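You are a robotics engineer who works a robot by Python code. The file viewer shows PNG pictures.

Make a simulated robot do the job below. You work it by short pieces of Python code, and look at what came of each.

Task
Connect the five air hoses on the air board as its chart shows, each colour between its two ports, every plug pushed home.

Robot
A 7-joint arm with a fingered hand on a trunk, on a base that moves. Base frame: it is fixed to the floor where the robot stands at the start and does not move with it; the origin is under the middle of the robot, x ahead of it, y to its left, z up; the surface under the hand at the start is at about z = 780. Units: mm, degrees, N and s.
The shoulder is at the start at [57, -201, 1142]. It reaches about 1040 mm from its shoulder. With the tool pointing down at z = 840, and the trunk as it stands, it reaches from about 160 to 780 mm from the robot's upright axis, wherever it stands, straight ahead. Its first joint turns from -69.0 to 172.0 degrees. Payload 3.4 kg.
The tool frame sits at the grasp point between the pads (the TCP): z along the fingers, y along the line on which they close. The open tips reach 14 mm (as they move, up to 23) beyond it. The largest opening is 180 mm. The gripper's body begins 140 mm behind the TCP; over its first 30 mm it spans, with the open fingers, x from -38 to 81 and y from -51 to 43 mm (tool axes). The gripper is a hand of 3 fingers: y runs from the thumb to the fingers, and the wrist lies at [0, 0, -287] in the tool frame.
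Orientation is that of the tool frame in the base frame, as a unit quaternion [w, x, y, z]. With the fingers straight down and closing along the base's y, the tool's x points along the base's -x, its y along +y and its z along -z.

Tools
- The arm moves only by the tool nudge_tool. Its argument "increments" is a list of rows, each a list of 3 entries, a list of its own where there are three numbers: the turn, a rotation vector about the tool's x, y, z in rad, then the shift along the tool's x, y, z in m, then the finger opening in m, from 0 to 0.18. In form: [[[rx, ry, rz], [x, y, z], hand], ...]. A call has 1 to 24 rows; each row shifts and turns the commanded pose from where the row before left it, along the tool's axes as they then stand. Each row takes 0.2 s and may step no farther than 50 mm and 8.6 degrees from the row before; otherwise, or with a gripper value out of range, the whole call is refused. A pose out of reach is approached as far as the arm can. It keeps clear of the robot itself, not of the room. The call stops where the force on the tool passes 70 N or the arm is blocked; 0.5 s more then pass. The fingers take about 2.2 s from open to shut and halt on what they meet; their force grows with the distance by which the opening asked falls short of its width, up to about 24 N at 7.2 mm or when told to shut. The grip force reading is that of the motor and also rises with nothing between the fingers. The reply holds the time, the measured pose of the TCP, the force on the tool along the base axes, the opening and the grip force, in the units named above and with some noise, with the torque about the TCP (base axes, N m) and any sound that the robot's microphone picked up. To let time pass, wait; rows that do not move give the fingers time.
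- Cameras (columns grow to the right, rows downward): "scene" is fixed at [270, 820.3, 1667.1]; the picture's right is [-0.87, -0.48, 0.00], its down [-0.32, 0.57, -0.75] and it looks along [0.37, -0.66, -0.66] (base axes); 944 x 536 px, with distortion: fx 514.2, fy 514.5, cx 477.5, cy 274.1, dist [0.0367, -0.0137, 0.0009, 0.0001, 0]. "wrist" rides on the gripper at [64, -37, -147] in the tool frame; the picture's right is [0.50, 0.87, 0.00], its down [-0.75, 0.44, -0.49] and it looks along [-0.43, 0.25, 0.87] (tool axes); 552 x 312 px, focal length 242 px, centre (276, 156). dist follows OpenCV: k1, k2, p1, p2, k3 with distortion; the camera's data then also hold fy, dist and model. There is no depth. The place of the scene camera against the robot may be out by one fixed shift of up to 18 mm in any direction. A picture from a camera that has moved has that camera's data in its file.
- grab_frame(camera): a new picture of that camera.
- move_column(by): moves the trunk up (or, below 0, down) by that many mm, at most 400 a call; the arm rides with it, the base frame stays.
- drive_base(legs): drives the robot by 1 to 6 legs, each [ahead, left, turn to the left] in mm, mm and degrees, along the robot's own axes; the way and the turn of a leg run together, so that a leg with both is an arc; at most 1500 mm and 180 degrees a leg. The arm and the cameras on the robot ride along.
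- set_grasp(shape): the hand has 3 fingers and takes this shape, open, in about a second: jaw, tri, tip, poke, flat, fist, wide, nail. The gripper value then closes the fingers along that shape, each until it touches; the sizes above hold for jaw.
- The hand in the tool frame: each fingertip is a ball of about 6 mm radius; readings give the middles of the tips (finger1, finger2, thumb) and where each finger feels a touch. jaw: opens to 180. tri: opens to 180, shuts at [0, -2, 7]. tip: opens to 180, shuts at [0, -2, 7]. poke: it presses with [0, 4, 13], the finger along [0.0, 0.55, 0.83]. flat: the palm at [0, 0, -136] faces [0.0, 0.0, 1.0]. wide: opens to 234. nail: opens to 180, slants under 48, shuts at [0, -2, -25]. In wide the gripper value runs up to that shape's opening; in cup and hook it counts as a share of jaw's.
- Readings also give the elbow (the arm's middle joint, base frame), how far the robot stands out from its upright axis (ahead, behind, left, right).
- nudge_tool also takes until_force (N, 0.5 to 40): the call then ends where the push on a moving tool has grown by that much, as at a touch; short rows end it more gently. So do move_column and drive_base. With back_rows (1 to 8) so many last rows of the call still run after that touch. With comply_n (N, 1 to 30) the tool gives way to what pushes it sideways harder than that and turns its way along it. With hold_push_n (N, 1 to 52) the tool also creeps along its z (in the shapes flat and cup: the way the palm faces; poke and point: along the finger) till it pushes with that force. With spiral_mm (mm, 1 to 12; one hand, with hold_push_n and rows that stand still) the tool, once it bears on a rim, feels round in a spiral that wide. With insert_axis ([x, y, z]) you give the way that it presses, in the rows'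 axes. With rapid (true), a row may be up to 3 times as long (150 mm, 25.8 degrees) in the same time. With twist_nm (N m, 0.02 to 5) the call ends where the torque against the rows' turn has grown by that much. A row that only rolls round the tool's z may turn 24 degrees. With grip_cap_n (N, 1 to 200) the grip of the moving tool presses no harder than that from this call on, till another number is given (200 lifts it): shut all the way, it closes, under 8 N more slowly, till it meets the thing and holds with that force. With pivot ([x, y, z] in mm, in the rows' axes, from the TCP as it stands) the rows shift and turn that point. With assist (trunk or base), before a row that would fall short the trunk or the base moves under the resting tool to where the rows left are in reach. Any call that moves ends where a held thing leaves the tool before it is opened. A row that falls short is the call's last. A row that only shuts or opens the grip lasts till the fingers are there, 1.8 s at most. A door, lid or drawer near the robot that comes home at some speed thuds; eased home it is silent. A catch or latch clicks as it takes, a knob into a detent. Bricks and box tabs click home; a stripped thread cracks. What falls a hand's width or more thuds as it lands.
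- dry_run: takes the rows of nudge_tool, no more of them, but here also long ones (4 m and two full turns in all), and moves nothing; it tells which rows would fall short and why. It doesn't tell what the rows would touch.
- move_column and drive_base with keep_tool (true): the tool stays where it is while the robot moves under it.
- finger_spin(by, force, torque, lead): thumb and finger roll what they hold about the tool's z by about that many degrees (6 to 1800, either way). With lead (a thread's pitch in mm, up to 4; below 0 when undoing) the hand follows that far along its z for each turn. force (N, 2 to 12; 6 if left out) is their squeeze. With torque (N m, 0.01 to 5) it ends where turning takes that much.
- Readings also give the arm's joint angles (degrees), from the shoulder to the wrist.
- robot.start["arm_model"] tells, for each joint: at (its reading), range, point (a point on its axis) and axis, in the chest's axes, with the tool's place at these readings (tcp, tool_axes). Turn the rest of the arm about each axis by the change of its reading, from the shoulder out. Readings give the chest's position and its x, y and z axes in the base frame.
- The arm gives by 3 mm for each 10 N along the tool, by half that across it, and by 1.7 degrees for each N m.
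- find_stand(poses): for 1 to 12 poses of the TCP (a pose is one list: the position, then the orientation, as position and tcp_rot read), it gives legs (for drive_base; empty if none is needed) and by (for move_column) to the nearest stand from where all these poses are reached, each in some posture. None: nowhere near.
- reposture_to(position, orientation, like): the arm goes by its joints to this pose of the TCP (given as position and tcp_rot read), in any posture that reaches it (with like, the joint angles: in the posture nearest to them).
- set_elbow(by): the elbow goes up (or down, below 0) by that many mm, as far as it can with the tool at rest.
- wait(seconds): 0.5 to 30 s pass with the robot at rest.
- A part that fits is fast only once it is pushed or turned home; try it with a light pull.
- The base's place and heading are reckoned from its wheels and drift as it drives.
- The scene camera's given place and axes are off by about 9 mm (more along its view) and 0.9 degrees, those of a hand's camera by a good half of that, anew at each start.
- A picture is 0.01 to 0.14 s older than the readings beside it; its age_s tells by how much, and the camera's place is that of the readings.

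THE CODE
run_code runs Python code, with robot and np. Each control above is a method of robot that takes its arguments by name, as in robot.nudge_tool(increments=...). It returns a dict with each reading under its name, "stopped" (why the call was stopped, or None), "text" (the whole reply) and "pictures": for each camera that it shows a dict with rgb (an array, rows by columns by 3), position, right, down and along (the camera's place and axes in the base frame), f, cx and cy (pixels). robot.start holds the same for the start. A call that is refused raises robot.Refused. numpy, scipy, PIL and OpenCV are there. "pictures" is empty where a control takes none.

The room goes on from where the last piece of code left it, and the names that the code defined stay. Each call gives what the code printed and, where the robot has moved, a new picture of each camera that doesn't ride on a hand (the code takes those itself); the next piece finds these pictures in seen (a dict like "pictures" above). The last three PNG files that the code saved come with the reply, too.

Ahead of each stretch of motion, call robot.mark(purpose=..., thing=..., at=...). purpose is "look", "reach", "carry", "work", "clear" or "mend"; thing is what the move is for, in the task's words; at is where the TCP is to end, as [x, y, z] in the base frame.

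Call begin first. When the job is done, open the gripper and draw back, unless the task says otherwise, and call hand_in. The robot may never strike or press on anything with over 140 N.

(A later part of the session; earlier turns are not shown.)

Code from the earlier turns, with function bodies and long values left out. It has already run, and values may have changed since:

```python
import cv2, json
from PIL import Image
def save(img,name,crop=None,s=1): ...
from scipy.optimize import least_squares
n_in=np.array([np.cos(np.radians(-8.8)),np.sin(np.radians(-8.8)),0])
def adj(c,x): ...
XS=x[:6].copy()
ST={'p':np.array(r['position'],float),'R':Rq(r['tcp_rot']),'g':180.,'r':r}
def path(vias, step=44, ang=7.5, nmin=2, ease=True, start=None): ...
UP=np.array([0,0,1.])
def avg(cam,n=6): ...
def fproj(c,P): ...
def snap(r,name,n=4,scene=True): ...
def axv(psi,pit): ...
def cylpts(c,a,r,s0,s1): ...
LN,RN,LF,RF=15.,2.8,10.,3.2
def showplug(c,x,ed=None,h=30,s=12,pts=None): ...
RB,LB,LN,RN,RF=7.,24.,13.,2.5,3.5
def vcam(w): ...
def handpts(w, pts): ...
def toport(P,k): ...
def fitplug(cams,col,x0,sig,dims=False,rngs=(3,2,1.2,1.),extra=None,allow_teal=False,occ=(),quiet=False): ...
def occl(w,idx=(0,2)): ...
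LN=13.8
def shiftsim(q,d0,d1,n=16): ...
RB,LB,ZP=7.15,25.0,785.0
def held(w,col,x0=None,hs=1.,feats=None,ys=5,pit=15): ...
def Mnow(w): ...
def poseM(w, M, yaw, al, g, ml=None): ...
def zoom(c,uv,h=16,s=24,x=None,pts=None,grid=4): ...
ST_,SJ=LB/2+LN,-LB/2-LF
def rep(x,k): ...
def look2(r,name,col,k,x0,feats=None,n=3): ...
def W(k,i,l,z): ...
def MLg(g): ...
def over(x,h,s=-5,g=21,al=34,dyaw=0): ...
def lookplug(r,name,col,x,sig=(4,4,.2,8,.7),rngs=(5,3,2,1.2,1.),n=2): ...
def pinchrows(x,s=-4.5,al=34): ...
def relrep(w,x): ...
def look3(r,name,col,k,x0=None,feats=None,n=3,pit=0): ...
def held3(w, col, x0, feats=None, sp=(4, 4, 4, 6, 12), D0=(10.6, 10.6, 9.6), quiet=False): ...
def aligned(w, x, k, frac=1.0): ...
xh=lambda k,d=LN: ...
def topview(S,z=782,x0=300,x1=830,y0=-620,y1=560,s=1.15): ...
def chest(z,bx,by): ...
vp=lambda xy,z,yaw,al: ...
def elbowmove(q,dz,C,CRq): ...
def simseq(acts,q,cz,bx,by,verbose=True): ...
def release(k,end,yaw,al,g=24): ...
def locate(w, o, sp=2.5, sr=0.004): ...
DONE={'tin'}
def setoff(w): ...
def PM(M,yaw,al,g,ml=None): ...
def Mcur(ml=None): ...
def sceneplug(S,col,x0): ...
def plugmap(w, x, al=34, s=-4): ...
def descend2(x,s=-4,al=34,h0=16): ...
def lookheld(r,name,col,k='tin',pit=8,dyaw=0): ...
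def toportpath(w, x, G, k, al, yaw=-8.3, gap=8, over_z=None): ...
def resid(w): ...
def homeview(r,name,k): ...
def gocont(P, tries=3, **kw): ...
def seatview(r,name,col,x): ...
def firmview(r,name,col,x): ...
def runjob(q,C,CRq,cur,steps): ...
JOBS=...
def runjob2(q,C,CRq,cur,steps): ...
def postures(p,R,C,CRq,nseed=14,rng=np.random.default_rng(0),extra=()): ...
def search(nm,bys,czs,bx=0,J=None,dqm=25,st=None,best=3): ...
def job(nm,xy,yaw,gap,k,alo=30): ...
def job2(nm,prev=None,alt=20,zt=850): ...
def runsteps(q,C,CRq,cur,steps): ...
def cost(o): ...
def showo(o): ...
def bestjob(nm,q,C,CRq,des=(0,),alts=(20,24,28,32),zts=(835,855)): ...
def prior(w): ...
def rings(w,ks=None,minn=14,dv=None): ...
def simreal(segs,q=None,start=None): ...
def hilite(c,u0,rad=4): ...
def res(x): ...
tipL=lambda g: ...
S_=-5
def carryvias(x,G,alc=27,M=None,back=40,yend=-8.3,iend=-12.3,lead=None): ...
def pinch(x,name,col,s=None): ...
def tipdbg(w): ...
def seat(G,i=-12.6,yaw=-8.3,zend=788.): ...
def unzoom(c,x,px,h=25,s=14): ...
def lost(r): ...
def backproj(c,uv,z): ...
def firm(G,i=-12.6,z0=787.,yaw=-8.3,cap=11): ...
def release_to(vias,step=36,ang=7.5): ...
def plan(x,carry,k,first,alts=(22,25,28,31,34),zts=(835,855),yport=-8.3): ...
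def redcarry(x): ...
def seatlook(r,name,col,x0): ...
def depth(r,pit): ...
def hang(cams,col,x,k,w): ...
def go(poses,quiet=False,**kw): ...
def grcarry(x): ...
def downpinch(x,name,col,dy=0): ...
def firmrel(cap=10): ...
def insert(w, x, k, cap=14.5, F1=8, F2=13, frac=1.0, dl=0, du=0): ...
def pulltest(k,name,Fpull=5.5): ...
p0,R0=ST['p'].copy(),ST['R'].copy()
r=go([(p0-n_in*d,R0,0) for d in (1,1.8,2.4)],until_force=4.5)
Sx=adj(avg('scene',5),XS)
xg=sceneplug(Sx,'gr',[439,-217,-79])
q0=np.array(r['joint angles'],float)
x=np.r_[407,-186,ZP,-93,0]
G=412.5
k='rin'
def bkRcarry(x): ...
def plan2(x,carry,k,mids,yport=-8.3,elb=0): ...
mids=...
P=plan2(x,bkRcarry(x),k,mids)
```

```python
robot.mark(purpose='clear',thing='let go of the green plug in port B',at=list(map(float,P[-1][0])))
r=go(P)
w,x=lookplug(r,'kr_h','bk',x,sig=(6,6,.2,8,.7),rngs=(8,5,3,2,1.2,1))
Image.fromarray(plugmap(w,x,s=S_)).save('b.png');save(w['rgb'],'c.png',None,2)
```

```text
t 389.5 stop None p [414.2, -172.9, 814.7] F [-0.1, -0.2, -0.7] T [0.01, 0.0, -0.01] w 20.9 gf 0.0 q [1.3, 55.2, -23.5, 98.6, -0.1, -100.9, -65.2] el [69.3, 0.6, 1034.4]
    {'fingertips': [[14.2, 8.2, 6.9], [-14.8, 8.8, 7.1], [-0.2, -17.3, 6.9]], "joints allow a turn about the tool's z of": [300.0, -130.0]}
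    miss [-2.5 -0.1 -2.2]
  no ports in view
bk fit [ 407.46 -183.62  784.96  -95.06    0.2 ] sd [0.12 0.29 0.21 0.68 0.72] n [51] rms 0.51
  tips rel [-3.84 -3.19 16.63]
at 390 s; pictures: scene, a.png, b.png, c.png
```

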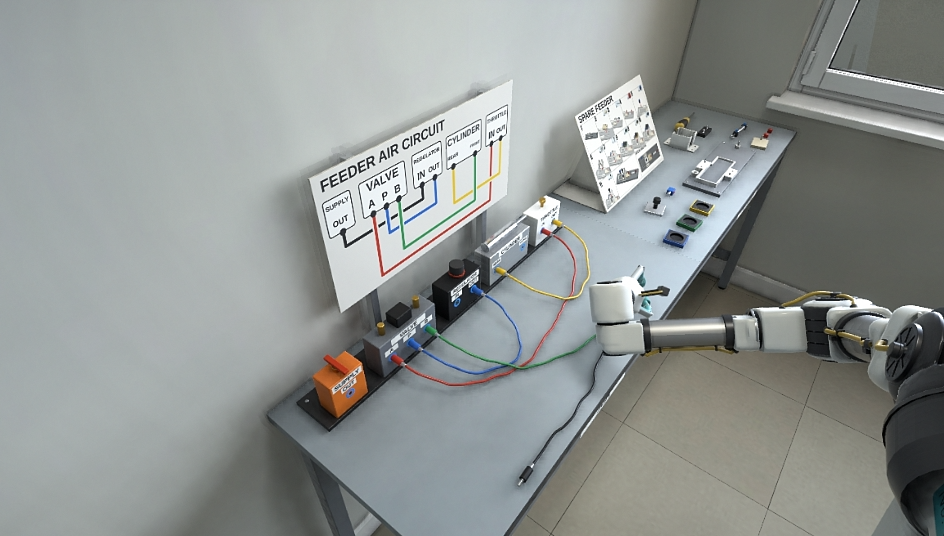

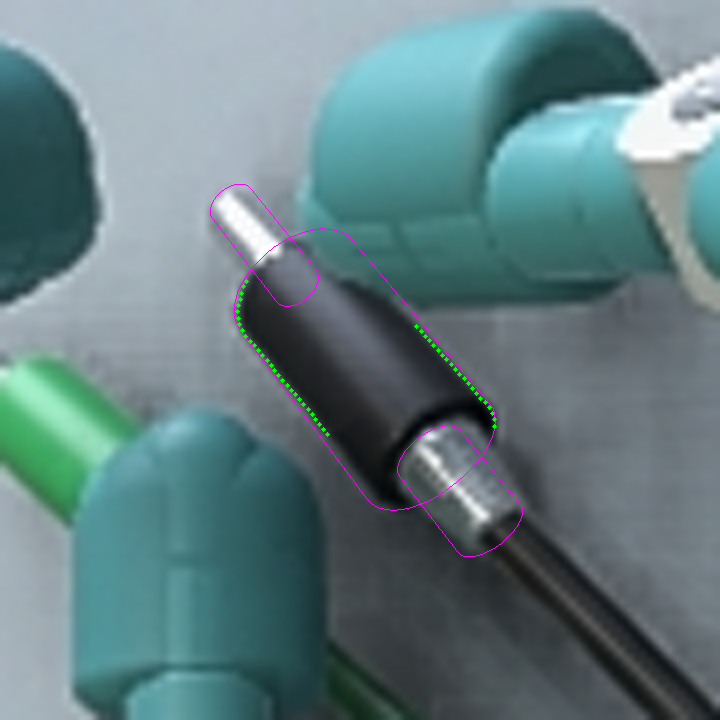

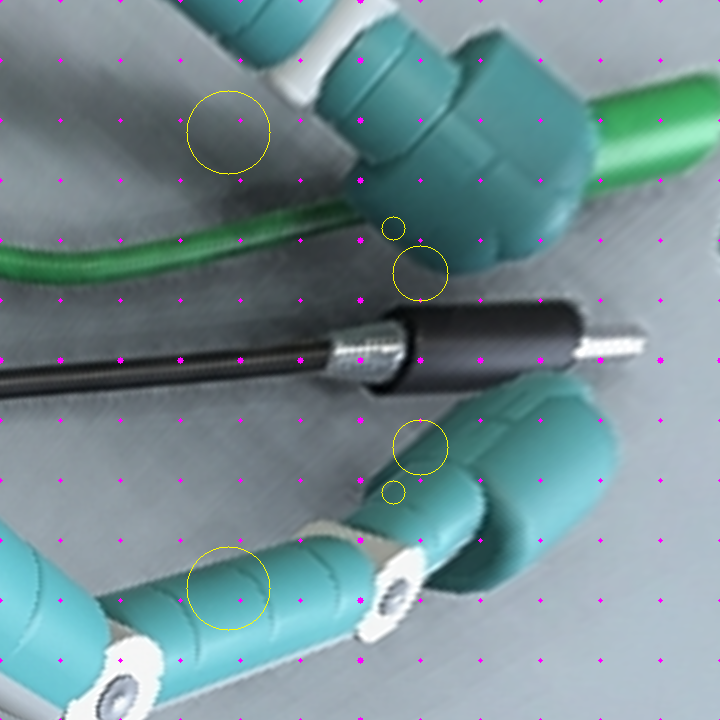

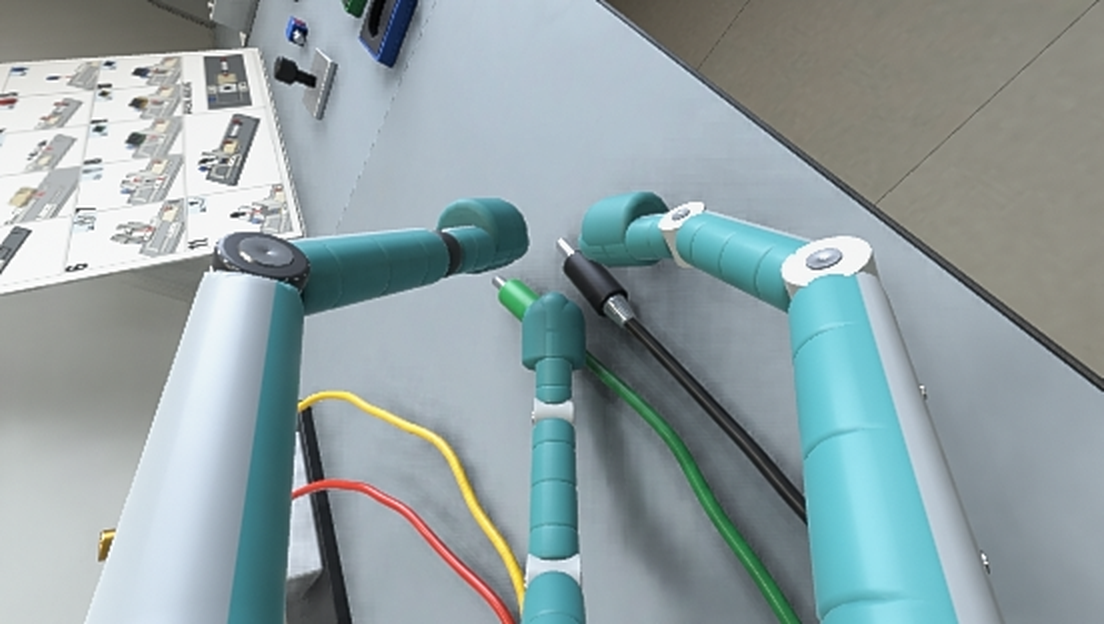

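```python
x[3]=-94.5;x[2]=785.1;x[4]=0;a=axv(x[3],0);lft=np.cross(UP,a)
def sh(d,dy=0): 
    y=x.copy();y[:3]-=lft*d;y[3]+=dy;return y
robot.mark(purpose='reach',thing='the right black plug',at=list(map(float,over(sh(11),-1,S_)[0])))
r=go([over(x,16,S_),over(x,10.5,S_),over(x,6,S_),over(sh(3),4.8,S_),over(sh(7,-.7),4.6,S_),over(sh(11,-1.5),4.4,S_),over(sh(12,-1.5),3.5,S_)])
w,x=lookplug(r,'kr_a','bk',sh(8.5,-3),sig=(5,5,.2,8,.7),rngs=(6,4,3,2,1.2,1))
Image.fromarray(plugmap(w,x,s=S_)).save('b.png')
```

```text
t 391.2 stop None p [409.8, -170.0, 805.3] F [-0.4, 0.4, 0.9] T [0.01, 0.01, 0.01] w 20.9 gf 0.0 q [2.7, 53.3, -24.2, 96.3, -0.6, -102.4, -63.9] el [73.4, 7.0, 1024.7]
    {'fingertips': [[14.2, 8.2, 6.9], [-14.7, 7.3, 6.8], [-0.2, -17.3, 6.9]], "joints allow a turn about the tool's z of": [290.0, -130.0]}
    miss [1.6 1.1 1.4]
  no ports in view
bk fit [ 404.16 -182.6   784.75  -92.94   -0.13] sd [0.16 0.49 0.39 0.59 0.71] n [68] rms 0.7
  tips rel [-6.07 -4.76  7.41]
at 391 s; pictures: scene, a.png, b.png
```

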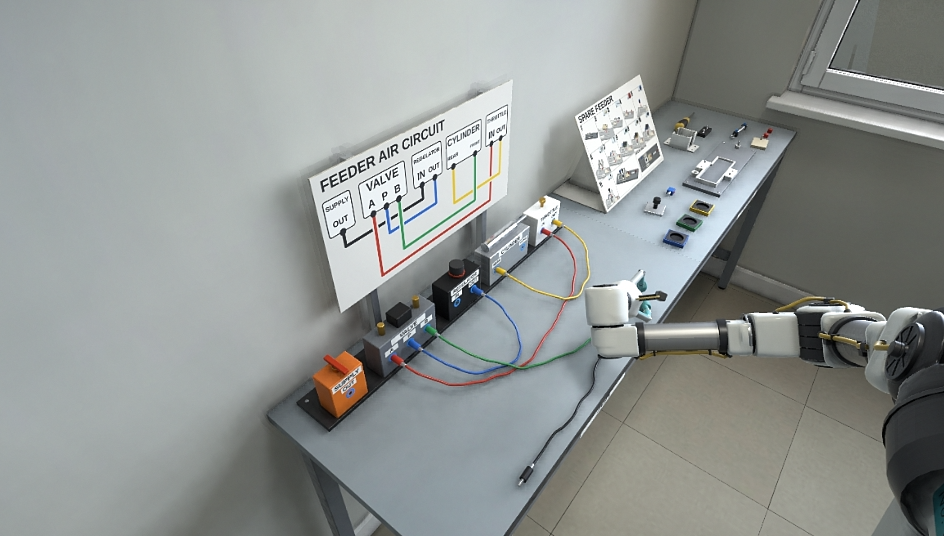

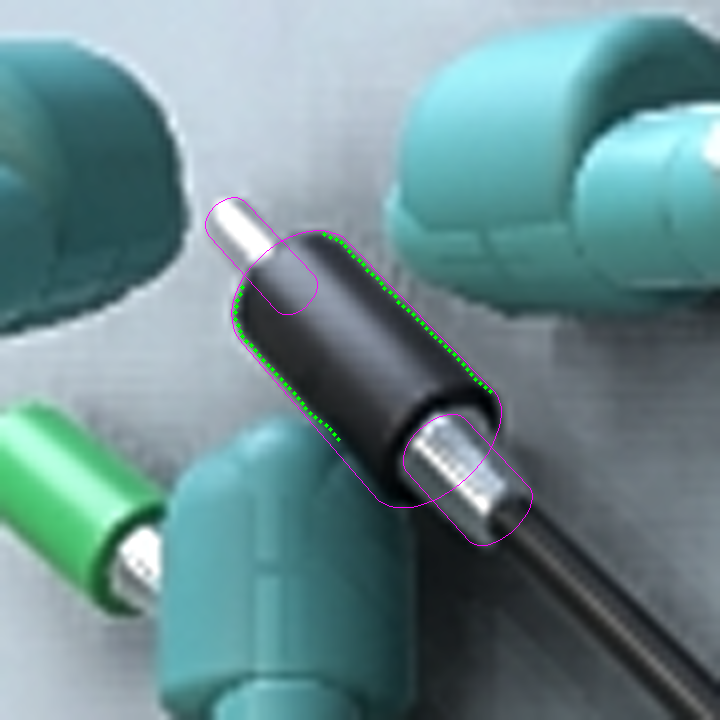

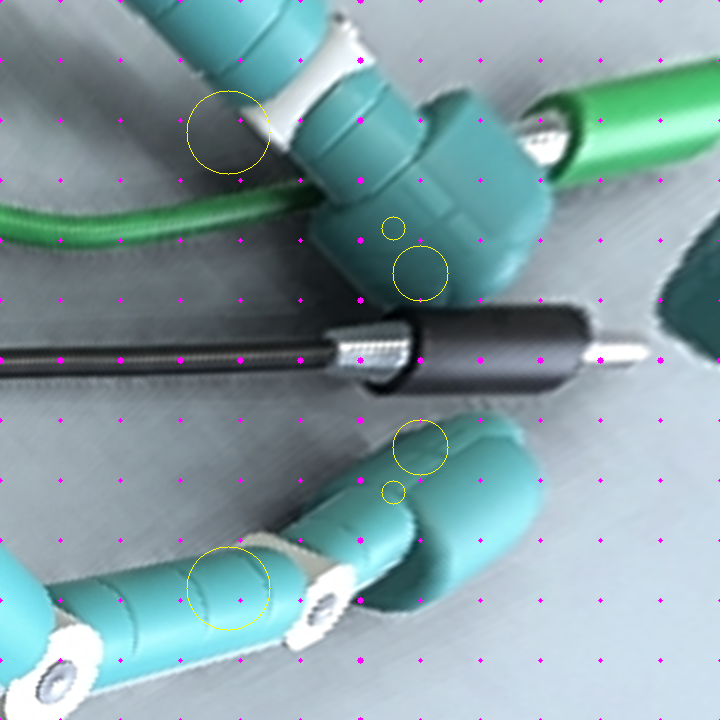

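```python
x[3]=-94;x[2]=785.;x[4]=0;a=axv(x[3],0);lft=np.cross(UP,a)
r=go([over(sh(3.8),5,S_),over(sh(3.8),2,S_),over(sh(3.8),-.4,S_)])
w,x=lookplug(r,'kr_d','bk',sh(1.5),sig=(4,4,.2,8,.7),rngs=(4,3,2,1.2,1))
```

```text
t 392.3 stop None p [408.8, -171.9, 798.9] F [-0.4, -0.1, 0.3] T [-0.01, -0.07, -0.04] w 21.0 gf 0.1 q [1.6, 53.8, -24.5, 96.4, -0.9, -100.4, -63.8] el [70.1, 7.2, 1025.4]
    {'fingertips': [[14.2, 8.2, 6.9], [-14.7, 7.3, 6.8], [-0.2, -17.3, 6.9]], "joints allow a turn about the tool's z of": [290.0, -130.0]}
    miss [-0.3  0.3  2.6]
  no ports in view
bk fit [ 401.44 -184.85  784.45  -94.06   -0.12] sd [0.31 0.87 0.76 0.57 0.71] n [75] rms 0.67
  tips rel [-5.48 -1.82  0.21]
at 392 s; pictures: scene, a.png
```

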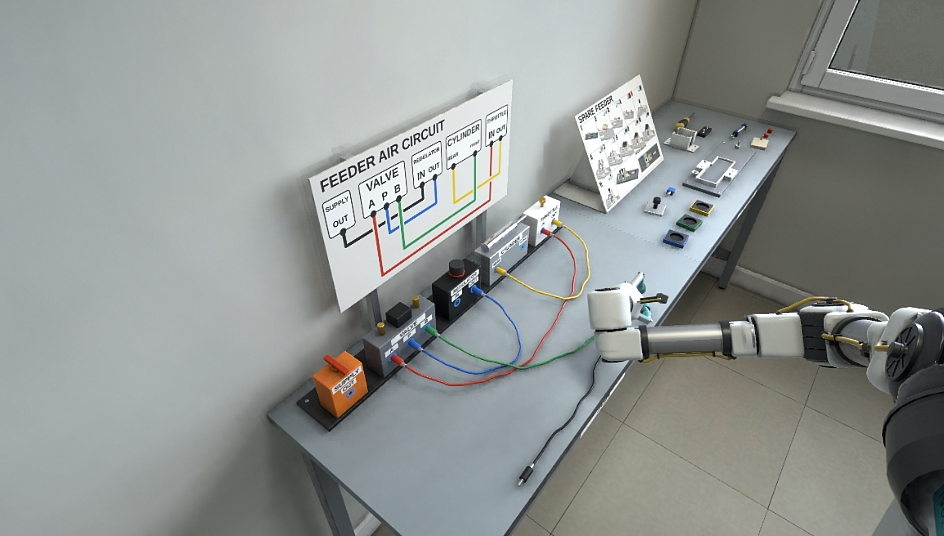

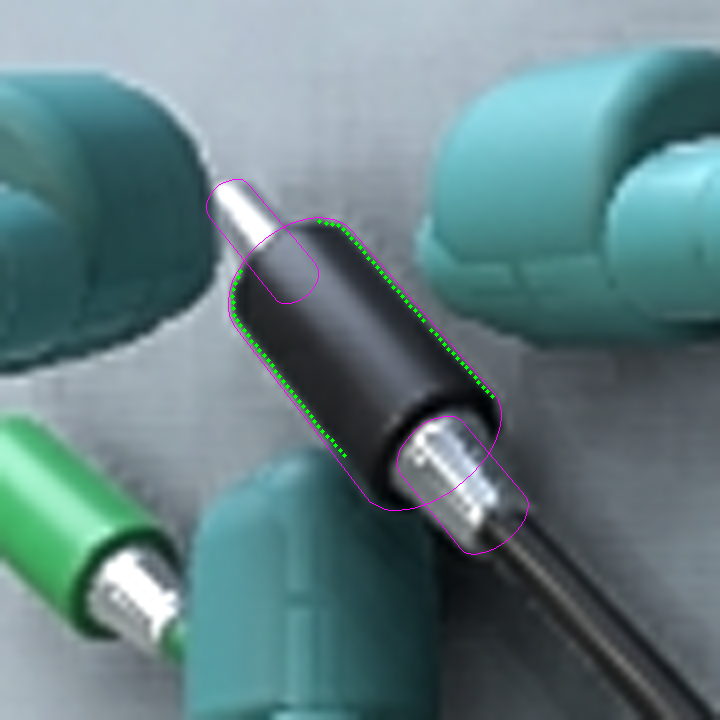

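```python
x[3]=-94;x[2]=784.3;x[4]=0;a=axv(x[3],0);lft=np.cross(UP,a);x=sh(.9)
r,w,x2=pinch(x,'kr_p','bk')
```

```text
t 393.3 stop None p [410.9, -170.9, 794.4] F [1.8, 0.7, 3.0] T [0.02, -0.03, 0.05] w 17.5 gf 2.3 q [1.8, 53.3, -24.9, 95.7, -1.2, -100.1, -63.6] el [70.9, 9.3, 1024.6]
    {'fingertips': [[10.2, 5.1, 5.4], [-13.1, 4.0, 5.5], [-0.1, -10.8, 6.4]], 'touch': [[10.0, 7.3, 6.1], [-7.8, 3.9, 6.1], None], "joints allow a turn about the tool's z of": [290.0, -130.0]}
    miss [0.9 0.4 2.4]
  no ports in view
bk fit [ 399.75 -183.89  785.03  -92.38   -0.12] sd [0.5  1.34 1.02 1.93 3.72] n [23] rms 0.25
  tips in plug frame [[-7.8, -10.7, 0.4], [-6.5, 12.6, 1.1], [2.1, -0.5, 13.0]]
at 394 s; pictures: scene, b.png
```

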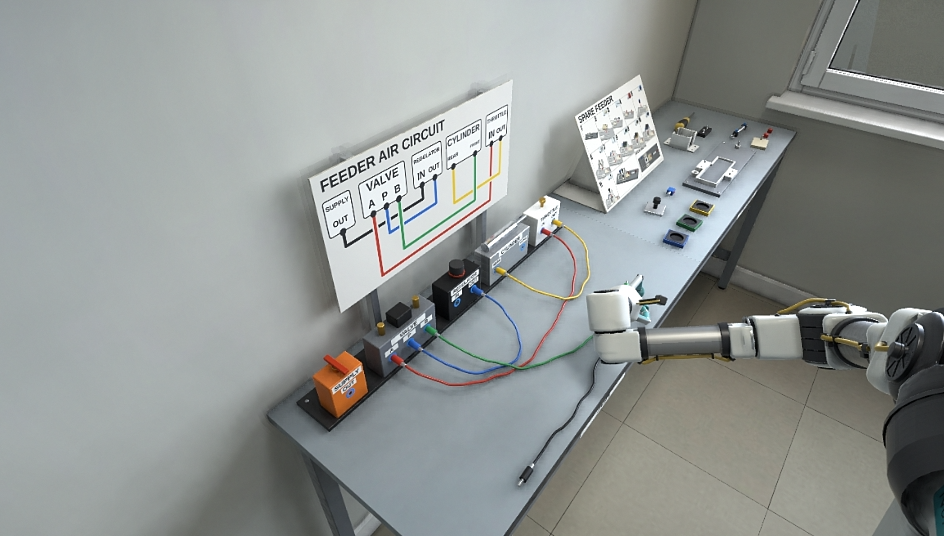

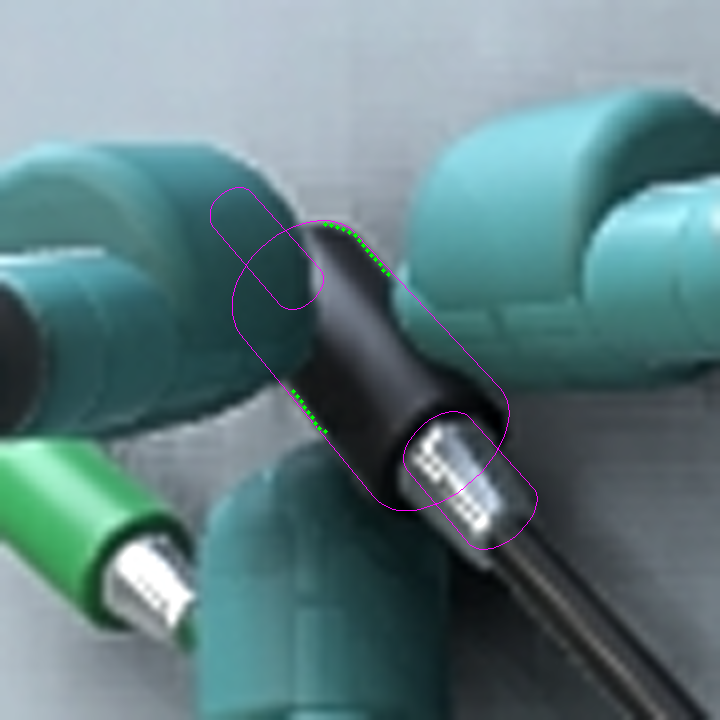

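```python
import inspect
w=snap(ST['r'],'bkR_chk',n=2,scene=False)
save(w['rgb'],'b.png',None,2)
Sx=adj(avg('scene',2),XS)
save(Sx['rgb'],'a.png',None,1.6)
```

```text
at 394 s; pictures: b.png, a.png
```

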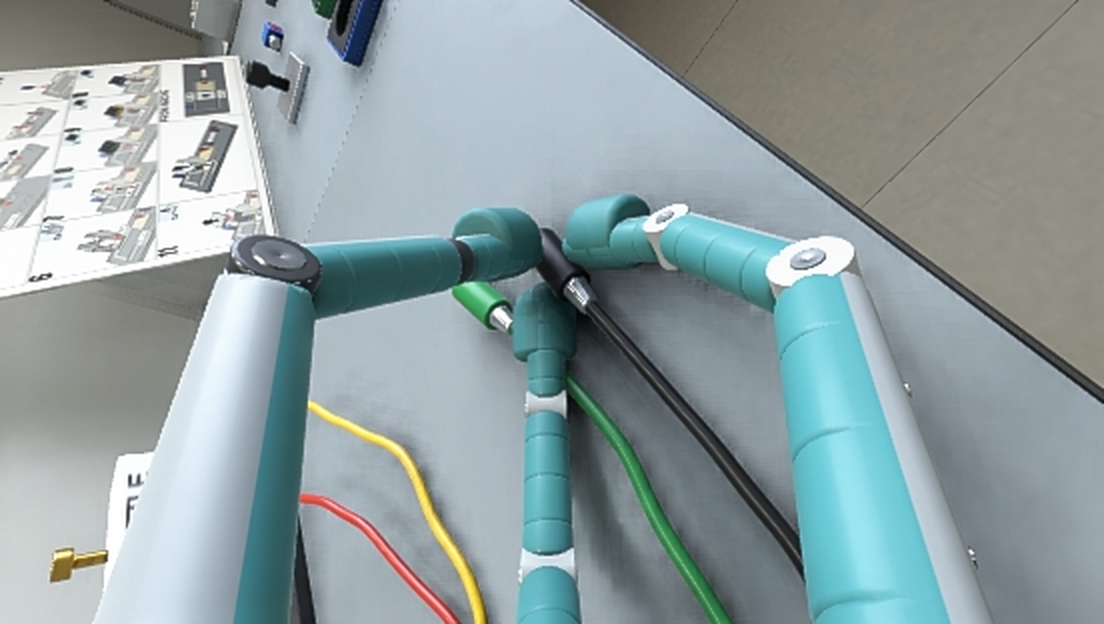

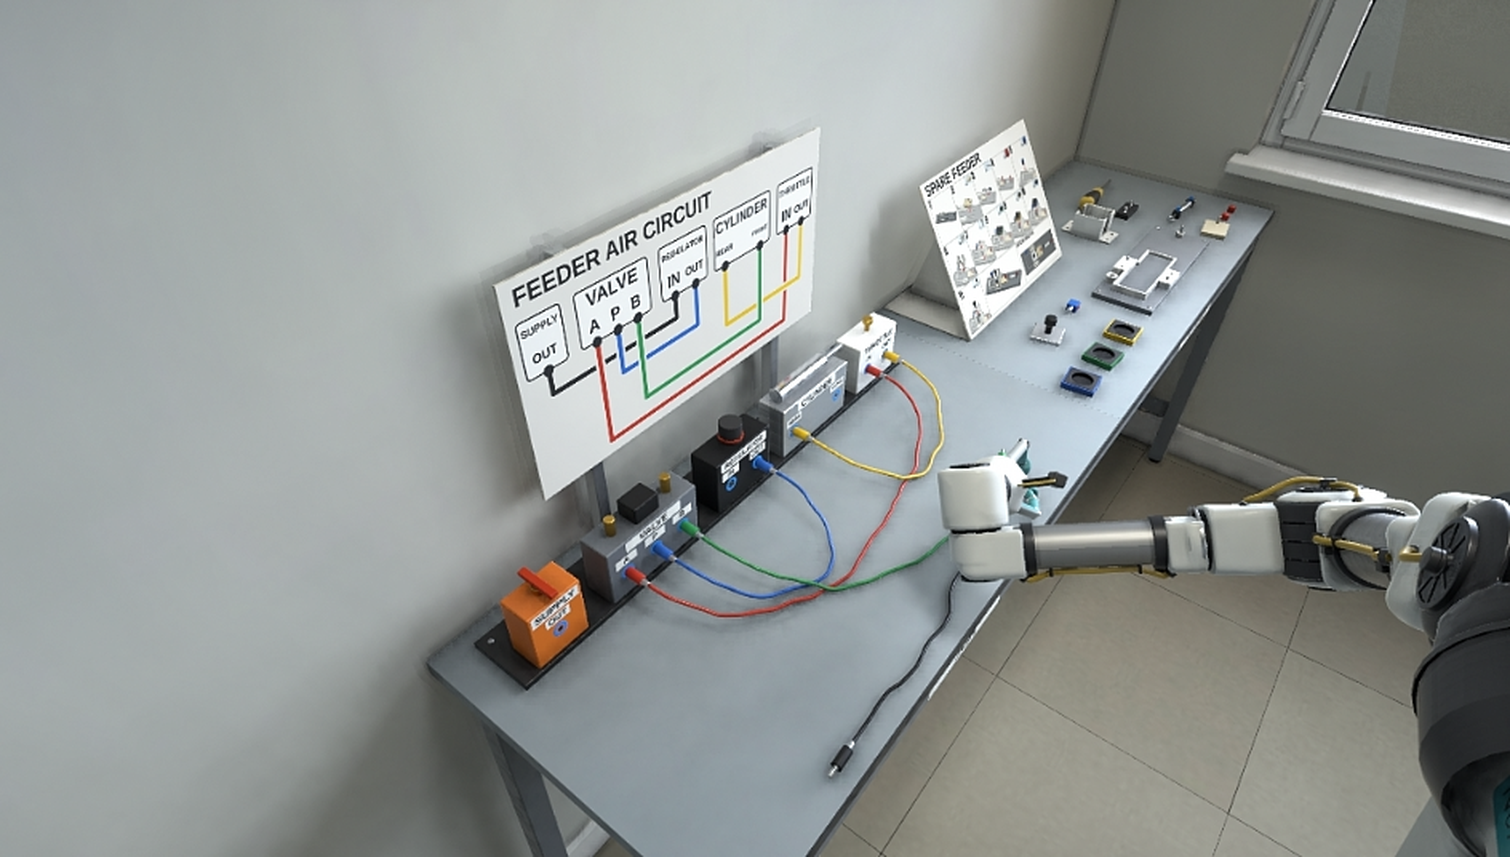

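```python
w=snap(ST['r'],'bkR_chk',n=4,scene=False);locate(w,rings(w));c=vcam(w)
x2,ed=fitplug([c],'bk',np.r_[x[:2],ZP+.2,x[3],0],[3,3,.6,5,2],occ=occl(w),allow_teal=True);relrep(w,x2);print(x2)
print(handpts(w,ST['r']['fingertips']))
Image.fromarray(np.hstack([showplug(c,x2,ed[0],40,10),zoom(c,fproj(c,x2[:3])[0],40,10)])).save('a.png')
```

```text
no ports in view
bk fit [ 399.78 -183.89  785.05  -92.48   -0.05] sd [0.32 0.9  0.6  1.37 1.96] n [23] rms 0.23
  tips in plug frame [[-7.8, -10.7, 0.4], [-6.5, 12.6, 1.1], [2.2, -0.6, 13.0]]
[ 399.78 -183.89  785.05  -92.48   -0.05    7.15   25.  ]
[[ 389.4  -175.64  785.47]
 [ 412.61 -177.92  786.15]
 [ 399.11 -186.04  798.02]]
at 394 s; pictures: a.png
```

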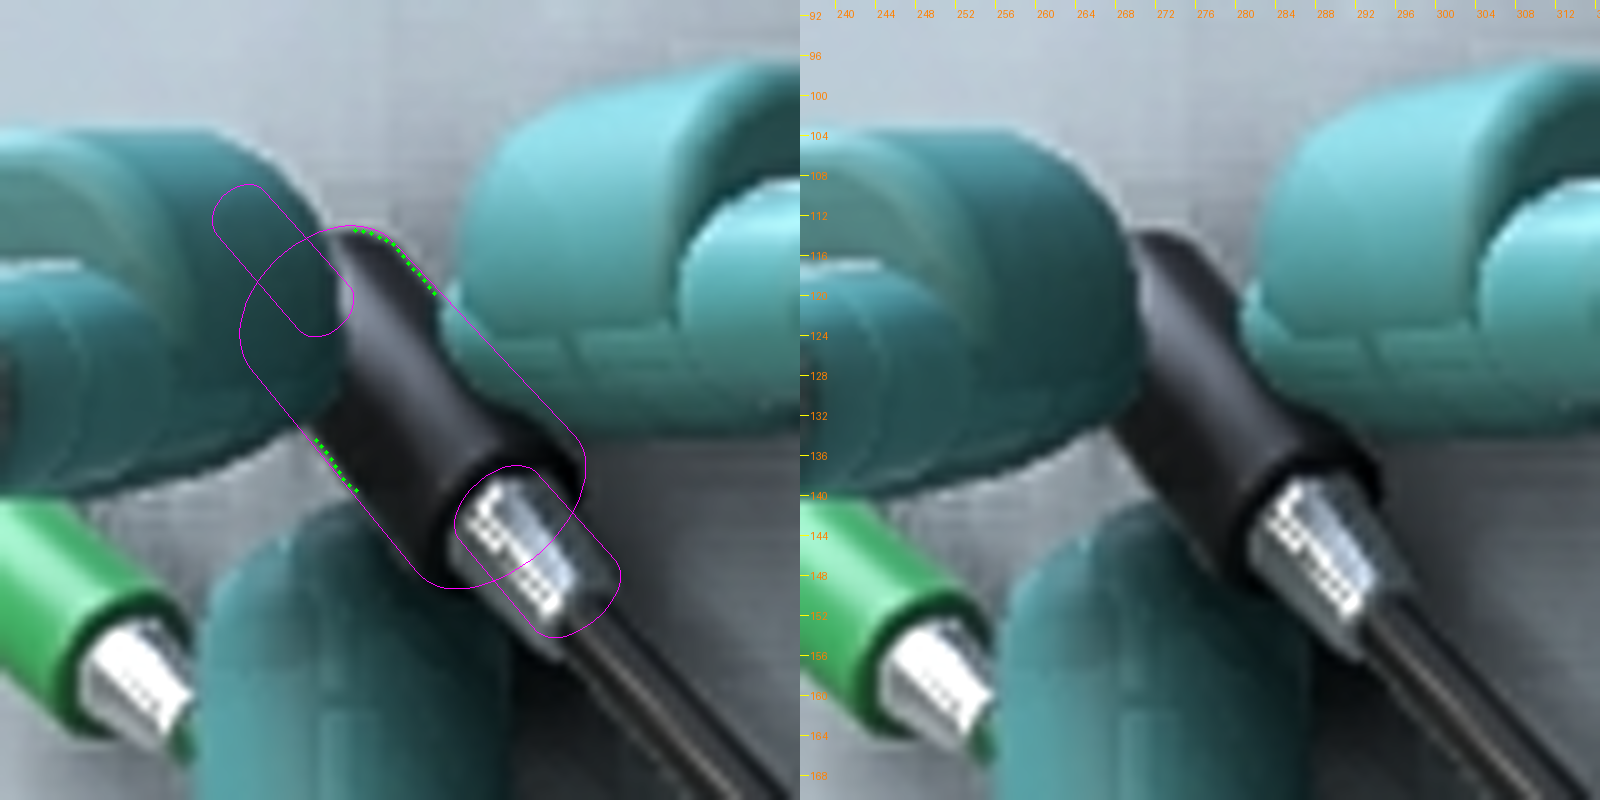

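```python
x=x2.copy();G=412.5;k='rin'
vias=bkRcarry(x); vias[0]=PM(np.r_[Mcur()[:2],797],x[3],31.5,11)
robot.mark(purpose='carry',thing='right plug of the black hose to the regulator IN port',at=list(map(float,vias[-1][0])))
r=gocont(path(vias,step=26,ang=5.5))
print(r['touch'],r['fingertips'])
w,x=lookheld(r,'bkR_c','bk');print(tipdbg(w))
```

```text
t 398.8 stop None p [743.3, 148.3, 809.3] F [-1.3, 0.1, 0.8] T [0.0, 0.01, 0.1] w 15.8 gf 2.1 q [27.7, 48.8, -54.3, 89.3, -10.4, -41.3, -99.6] el [174.3, 40.9, 1029.2]
    {'fingertips': [[10.3, 4.9, 6.9], [-12.1, 5.9, 6.0], [-0.1, -10.8, 6.4]], 'touch': [[7.1, 4.8, 7.2], [-7.0, 5.7, 7.2], None], "joints allow a turn about the tool's z of": [360.0, -130.0]}
    miss [-1.   1.5 -0.9]
[[7.1, 4.8, 7.2], [-7.0, 5.7, 7.2], None] [[10.3, 4.9, 6.9], [-12.1, 5.9, 6.0], [-0.1, -10.8, 6.4]]
  view [ -5.19 -11.79  -0.76] [ 0.03  0.11 -1.24] {'rin': 144} res 0.0
bk fit [747.25 136.   798.44  -8.74   7.67] sd [ 4.9   0.91  1.28  4.97 11.8 ] n [1] rms 0.1
  pinch at [-4.12  0.1   0.49] yaw off -0.2
  pinch [-14.04 415.29 -29.88] plug [-10.05 415.43 -29.55]
[array([-13.9, 405. , -29.1]), array([-14.7, 427.4, -29.6]), array([ -6. , 415.3, -15.5])]
at 399 s; pictures: scene, a.png, b.png
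```

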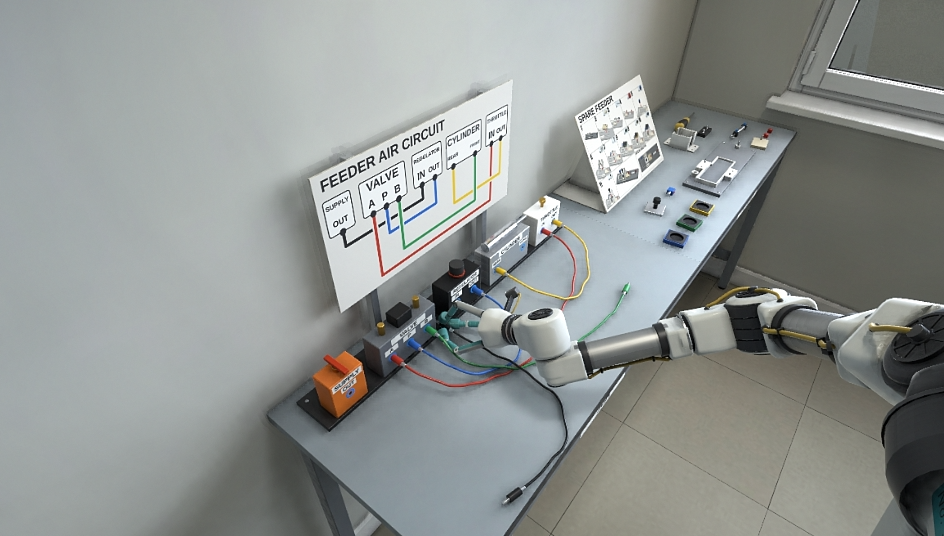

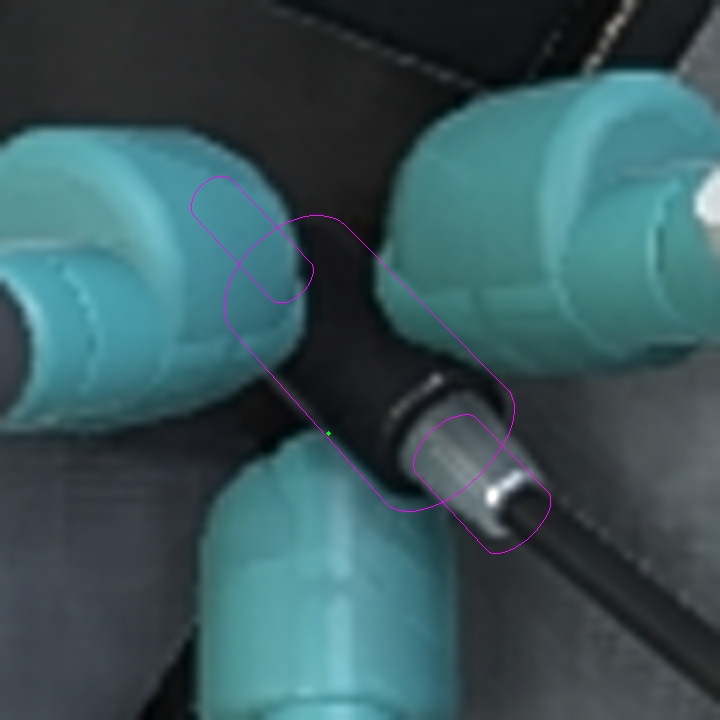

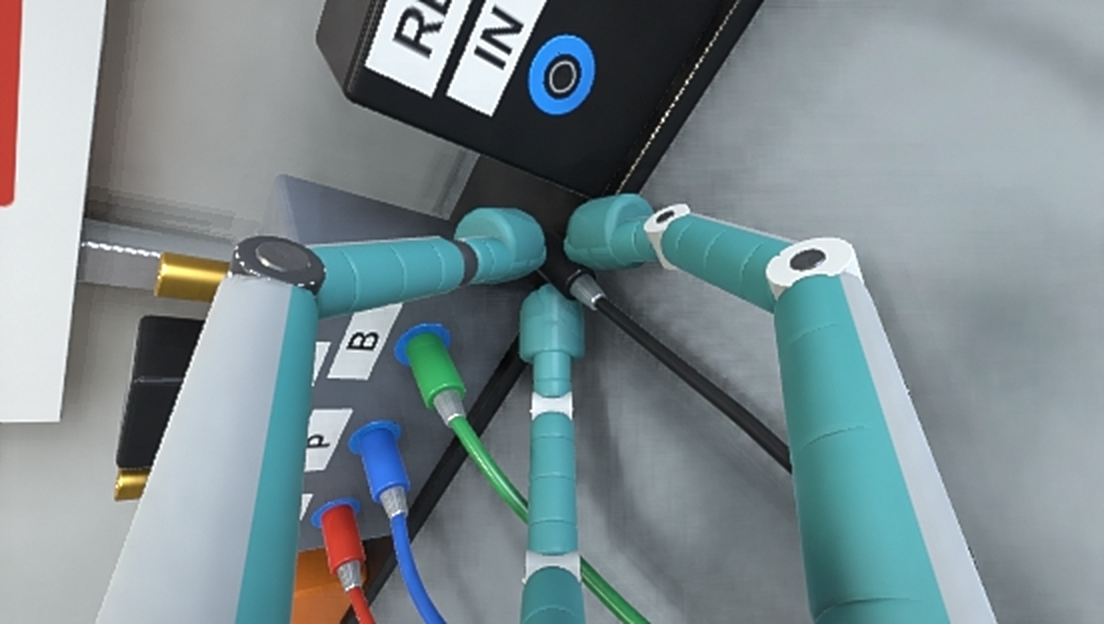

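```python
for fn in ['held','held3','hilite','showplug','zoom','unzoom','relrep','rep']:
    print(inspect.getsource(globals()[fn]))
w=snap(ST['r'],'bkR_c',n=6,scene=False);locate(w,rings(w));c=vcam(w);Sx=adj(avg('scene',6),XS)
def gam(c,g=.5):
    d=dict(c);d['rgb']=(255*(np.asarray(c['rgb'],float)/255)**g).astype(np.uint8);return d
Image.fromarray(np.hstack([zoom(gam(c),fproj(c,x[:3])[0],35,11),zoom(gam(Sx),fproj(Sx,x[:3])[0],17.5,22)])).save('a.png')
```

```text
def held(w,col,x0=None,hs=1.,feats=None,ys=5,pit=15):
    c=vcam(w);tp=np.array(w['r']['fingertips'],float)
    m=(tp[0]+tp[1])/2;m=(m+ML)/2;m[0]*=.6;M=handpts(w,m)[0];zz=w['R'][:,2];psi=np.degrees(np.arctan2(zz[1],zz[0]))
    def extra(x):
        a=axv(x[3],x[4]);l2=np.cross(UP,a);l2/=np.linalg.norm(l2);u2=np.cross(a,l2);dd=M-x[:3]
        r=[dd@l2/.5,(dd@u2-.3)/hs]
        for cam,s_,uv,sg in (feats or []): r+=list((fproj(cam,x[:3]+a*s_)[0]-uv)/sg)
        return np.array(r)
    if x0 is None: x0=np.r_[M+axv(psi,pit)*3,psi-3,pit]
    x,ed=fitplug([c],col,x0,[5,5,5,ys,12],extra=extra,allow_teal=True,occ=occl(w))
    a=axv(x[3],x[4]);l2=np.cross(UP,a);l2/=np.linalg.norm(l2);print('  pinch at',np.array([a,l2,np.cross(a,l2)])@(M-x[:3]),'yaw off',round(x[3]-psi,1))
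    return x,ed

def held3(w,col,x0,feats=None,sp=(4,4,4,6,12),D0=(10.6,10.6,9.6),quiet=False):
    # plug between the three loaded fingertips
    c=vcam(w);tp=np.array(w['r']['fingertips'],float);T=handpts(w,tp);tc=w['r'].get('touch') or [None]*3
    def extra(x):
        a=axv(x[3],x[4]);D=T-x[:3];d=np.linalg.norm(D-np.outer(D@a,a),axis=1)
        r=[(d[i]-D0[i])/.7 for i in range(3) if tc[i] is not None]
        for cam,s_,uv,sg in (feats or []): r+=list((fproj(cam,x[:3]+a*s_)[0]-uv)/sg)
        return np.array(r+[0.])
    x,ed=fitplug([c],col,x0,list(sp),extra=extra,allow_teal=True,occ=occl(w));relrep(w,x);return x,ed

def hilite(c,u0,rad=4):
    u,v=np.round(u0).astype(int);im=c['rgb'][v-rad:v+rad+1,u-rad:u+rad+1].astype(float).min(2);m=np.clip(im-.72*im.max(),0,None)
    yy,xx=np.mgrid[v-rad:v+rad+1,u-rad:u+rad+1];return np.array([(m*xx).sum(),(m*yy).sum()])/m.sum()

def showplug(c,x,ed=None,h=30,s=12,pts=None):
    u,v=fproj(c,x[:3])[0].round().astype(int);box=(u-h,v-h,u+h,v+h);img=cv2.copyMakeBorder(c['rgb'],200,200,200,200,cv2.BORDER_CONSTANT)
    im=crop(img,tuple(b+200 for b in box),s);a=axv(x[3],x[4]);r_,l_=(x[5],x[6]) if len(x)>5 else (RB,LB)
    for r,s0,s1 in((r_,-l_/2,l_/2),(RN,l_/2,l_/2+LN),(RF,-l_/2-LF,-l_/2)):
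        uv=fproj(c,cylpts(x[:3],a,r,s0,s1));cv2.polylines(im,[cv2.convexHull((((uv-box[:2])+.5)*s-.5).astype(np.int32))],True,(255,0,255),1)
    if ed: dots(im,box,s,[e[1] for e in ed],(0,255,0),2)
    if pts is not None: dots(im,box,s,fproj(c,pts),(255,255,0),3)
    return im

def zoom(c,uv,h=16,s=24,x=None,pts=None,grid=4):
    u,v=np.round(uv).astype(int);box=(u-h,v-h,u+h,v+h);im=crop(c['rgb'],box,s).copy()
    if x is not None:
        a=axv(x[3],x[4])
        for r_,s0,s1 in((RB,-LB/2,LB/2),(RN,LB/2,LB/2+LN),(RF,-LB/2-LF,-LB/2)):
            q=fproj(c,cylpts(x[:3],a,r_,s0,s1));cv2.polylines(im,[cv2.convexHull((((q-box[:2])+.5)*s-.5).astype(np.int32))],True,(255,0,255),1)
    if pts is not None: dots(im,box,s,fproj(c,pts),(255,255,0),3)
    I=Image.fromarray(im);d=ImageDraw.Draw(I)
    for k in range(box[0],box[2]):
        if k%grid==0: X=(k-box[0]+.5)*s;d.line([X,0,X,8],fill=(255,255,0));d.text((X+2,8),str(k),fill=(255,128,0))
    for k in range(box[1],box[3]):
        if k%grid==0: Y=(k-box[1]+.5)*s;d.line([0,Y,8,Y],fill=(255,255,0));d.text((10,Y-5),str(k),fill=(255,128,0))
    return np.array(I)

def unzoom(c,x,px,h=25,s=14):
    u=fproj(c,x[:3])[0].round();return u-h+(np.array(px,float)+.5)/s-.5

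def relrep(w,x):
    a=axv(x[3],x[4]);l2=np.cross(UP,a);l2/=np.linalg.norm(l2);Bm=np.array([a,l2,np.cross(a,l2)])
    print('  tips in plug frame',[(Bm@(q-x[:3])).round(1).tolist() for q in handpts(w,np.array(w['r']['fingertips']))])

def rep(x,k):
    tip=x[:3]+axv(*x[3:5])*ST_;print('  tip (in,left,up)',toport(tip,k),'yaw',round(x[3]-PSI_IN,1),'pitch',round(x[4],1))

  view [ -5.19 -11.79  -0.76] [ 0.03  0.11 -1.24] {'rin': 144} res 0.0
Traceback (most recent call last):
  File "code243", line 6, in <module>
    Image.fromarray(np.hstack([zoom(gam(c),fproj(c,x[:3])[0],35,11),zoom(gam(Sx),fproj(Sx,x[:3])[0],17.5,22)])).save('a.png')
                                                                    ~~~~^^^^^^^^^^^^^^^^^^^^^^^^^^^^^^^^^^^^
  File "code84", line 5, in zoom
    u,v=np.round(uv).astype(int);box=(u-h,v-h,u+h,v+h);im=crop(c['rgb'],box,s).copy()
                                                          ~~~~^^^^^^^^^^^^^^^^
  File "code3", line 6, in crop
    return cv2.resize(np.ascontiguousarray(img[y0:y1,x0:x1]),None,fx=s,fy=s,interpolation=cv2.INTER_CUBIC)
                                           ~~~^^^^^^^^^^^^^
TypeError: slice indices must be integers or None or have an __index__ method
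at 399 s; pictures: none, as the robot has not moved
```

```python
Image.fromarray(np.hstack([zoom(gam(c),fproj(c,x[:3])[0],32,12),zoom(gam(Sx),fproj(Sx,x[:3])[0],16,24,x=x)])).save('a.png')
print(fproj(c,x[:3]),fproj(Sx,x[:3]),RB,LB,RN,LN,RF,LF,ST_)
```

```text
[[280.31 132.64]] [[445.46 326.  ]] 7.15 25.0 2.5 13.8 3.5 10.0 26.3
at 399 s; pictures: a.png
```

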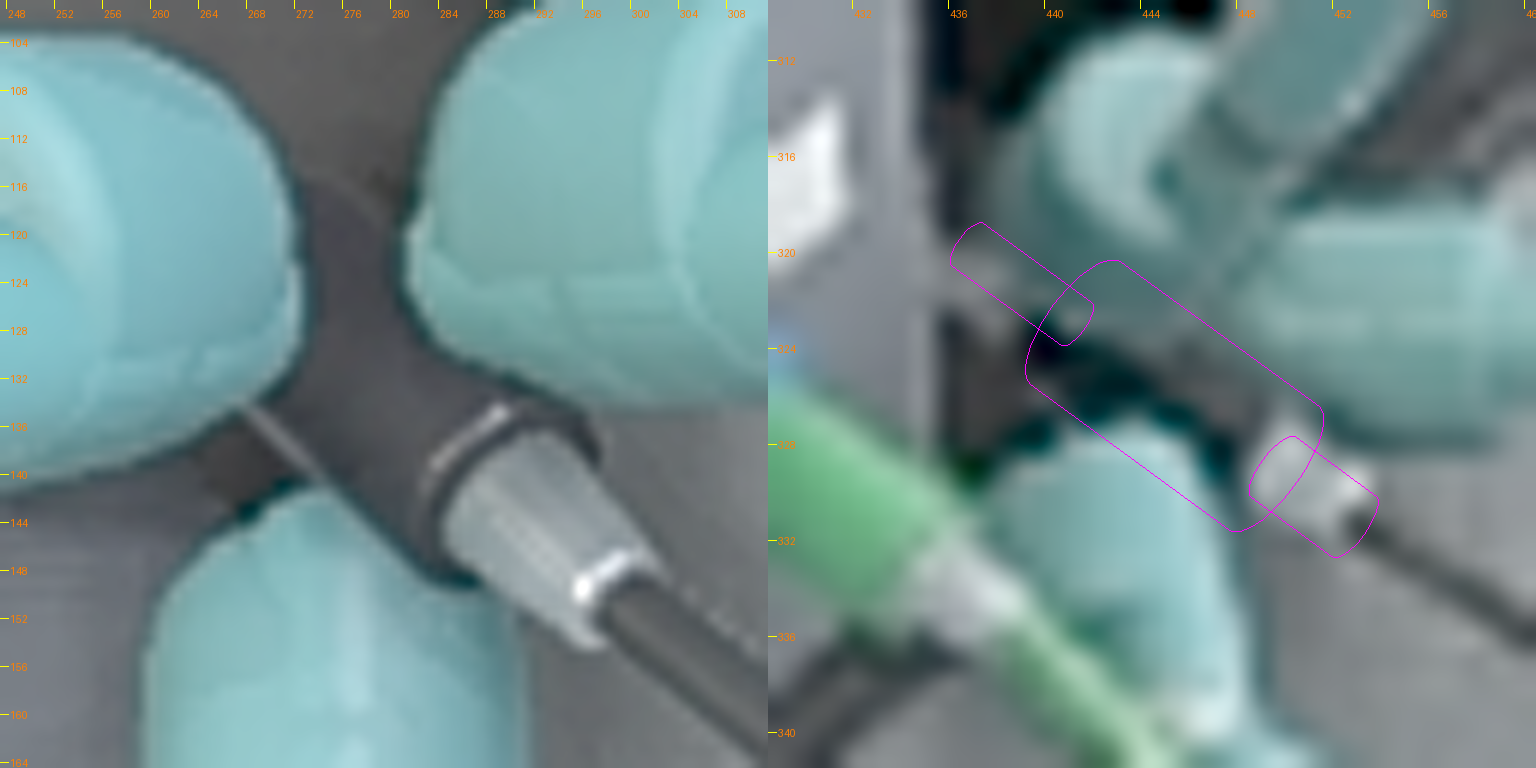

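```python
def manfit(w,x0,edge,feats=(),sp=(4,4,4,6,12),D0=(11.2,11.2,None),sd=.7):
    c=vcam(w);tp=np.array(w['r']['fingertips'],float);T=handpts(w,tp);x0=np.array(x0[:5],float)
    P=lambda x:cylpts(x[:3],axv(x[3],x[4]),RB-.25,-LB/2+.25,LB/2-.25)
    ed=[(None,np.array(e,float)) for e in edge]
    def res(x):
        a=axv(x[3],x[4]);D=T-x[:3];d=np.linalg.norm(D-np.outer(D@a,a),axis=1)
        H=cv2.convexHull(fproj(c,P(x)).astype(np.float32)*50).reshape(-1,2)
        r=[cv2.pointPolygonTest(H.reshape(-1,1,2),(float(e[0]*50),float(e[1]*50)),True)/50/.5 for e in edge]
        r+=[(d[i]-D0[i])/sd for i in range(3) if D0[i] is not None]
        for cam,s_,uv,sg in feats: r+=list((fproj(c if cam is None else cam,x[:3]+a*s_)[0]-uv)/sg)
        return np.r_[r,(x-x0)/np.array(sp)]
    s=least_squares(lambda d:res(x0+d),np.zeros(5),loss='soft_l1',diff_step=None,jac=lambda d:np.array([(res(x0+d+e*.05)-res(x0+d-e*.05))/.1 for e in np.eye(5)]).T)
    x=np.r_[x0+s.x,RB,LB];print('man',x[:5],'sd',np.sqrt(np.diag(np.linalg.inv(s.jac.T@s.jac))),'res',s.fun.round(1));relrep(w,x);return x
edge=[(273,115.2),(276,116),(279.5,119),(268,134.8),(274,140.2),(281,146.6),(285,148.8),(297.4,138),(296.5,135.5)]
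x=manfit(w,x,edge,feats=[(None,-22.5,np.array([299.3,150.3]),.7),(Sx,-22.5,np.array([452.6,330.8]),1.),(Sx,24,np.array([437,321.3]),1.)])
print(toport(x[:3],'tin'))
Image.fromarray(np.hstack([zoom(gam(c),fproj(c,x[:3])[0],32,12,x=x),zoom(gam(Sx),fproj(Sx,x[:3])[0],16,24,x=x)])).save('a.png')
```

```text
man [749.56 136.39 797.47  -5.32   7.67] sd [0.86 0.28 0.83 1.01 2.35] res [ 0.3 -0.4 -0.5 -0.9 -0.2  0.5  1.5 -0.1  1.3 -0.2  0.8 -0.5 -0.2 -0.2  0.3 -0.7 -0.6  0.6  0.1 -0.2  0.6  0. ]
  tips in plug frame [[-6.4, -10.8, 2.3], [-6.1, 11.6, 1.8], [3.8, -1.0, 14.7]]
[ -7.82 416.16 -30.52]
at 399 s; pictures: a.png
```

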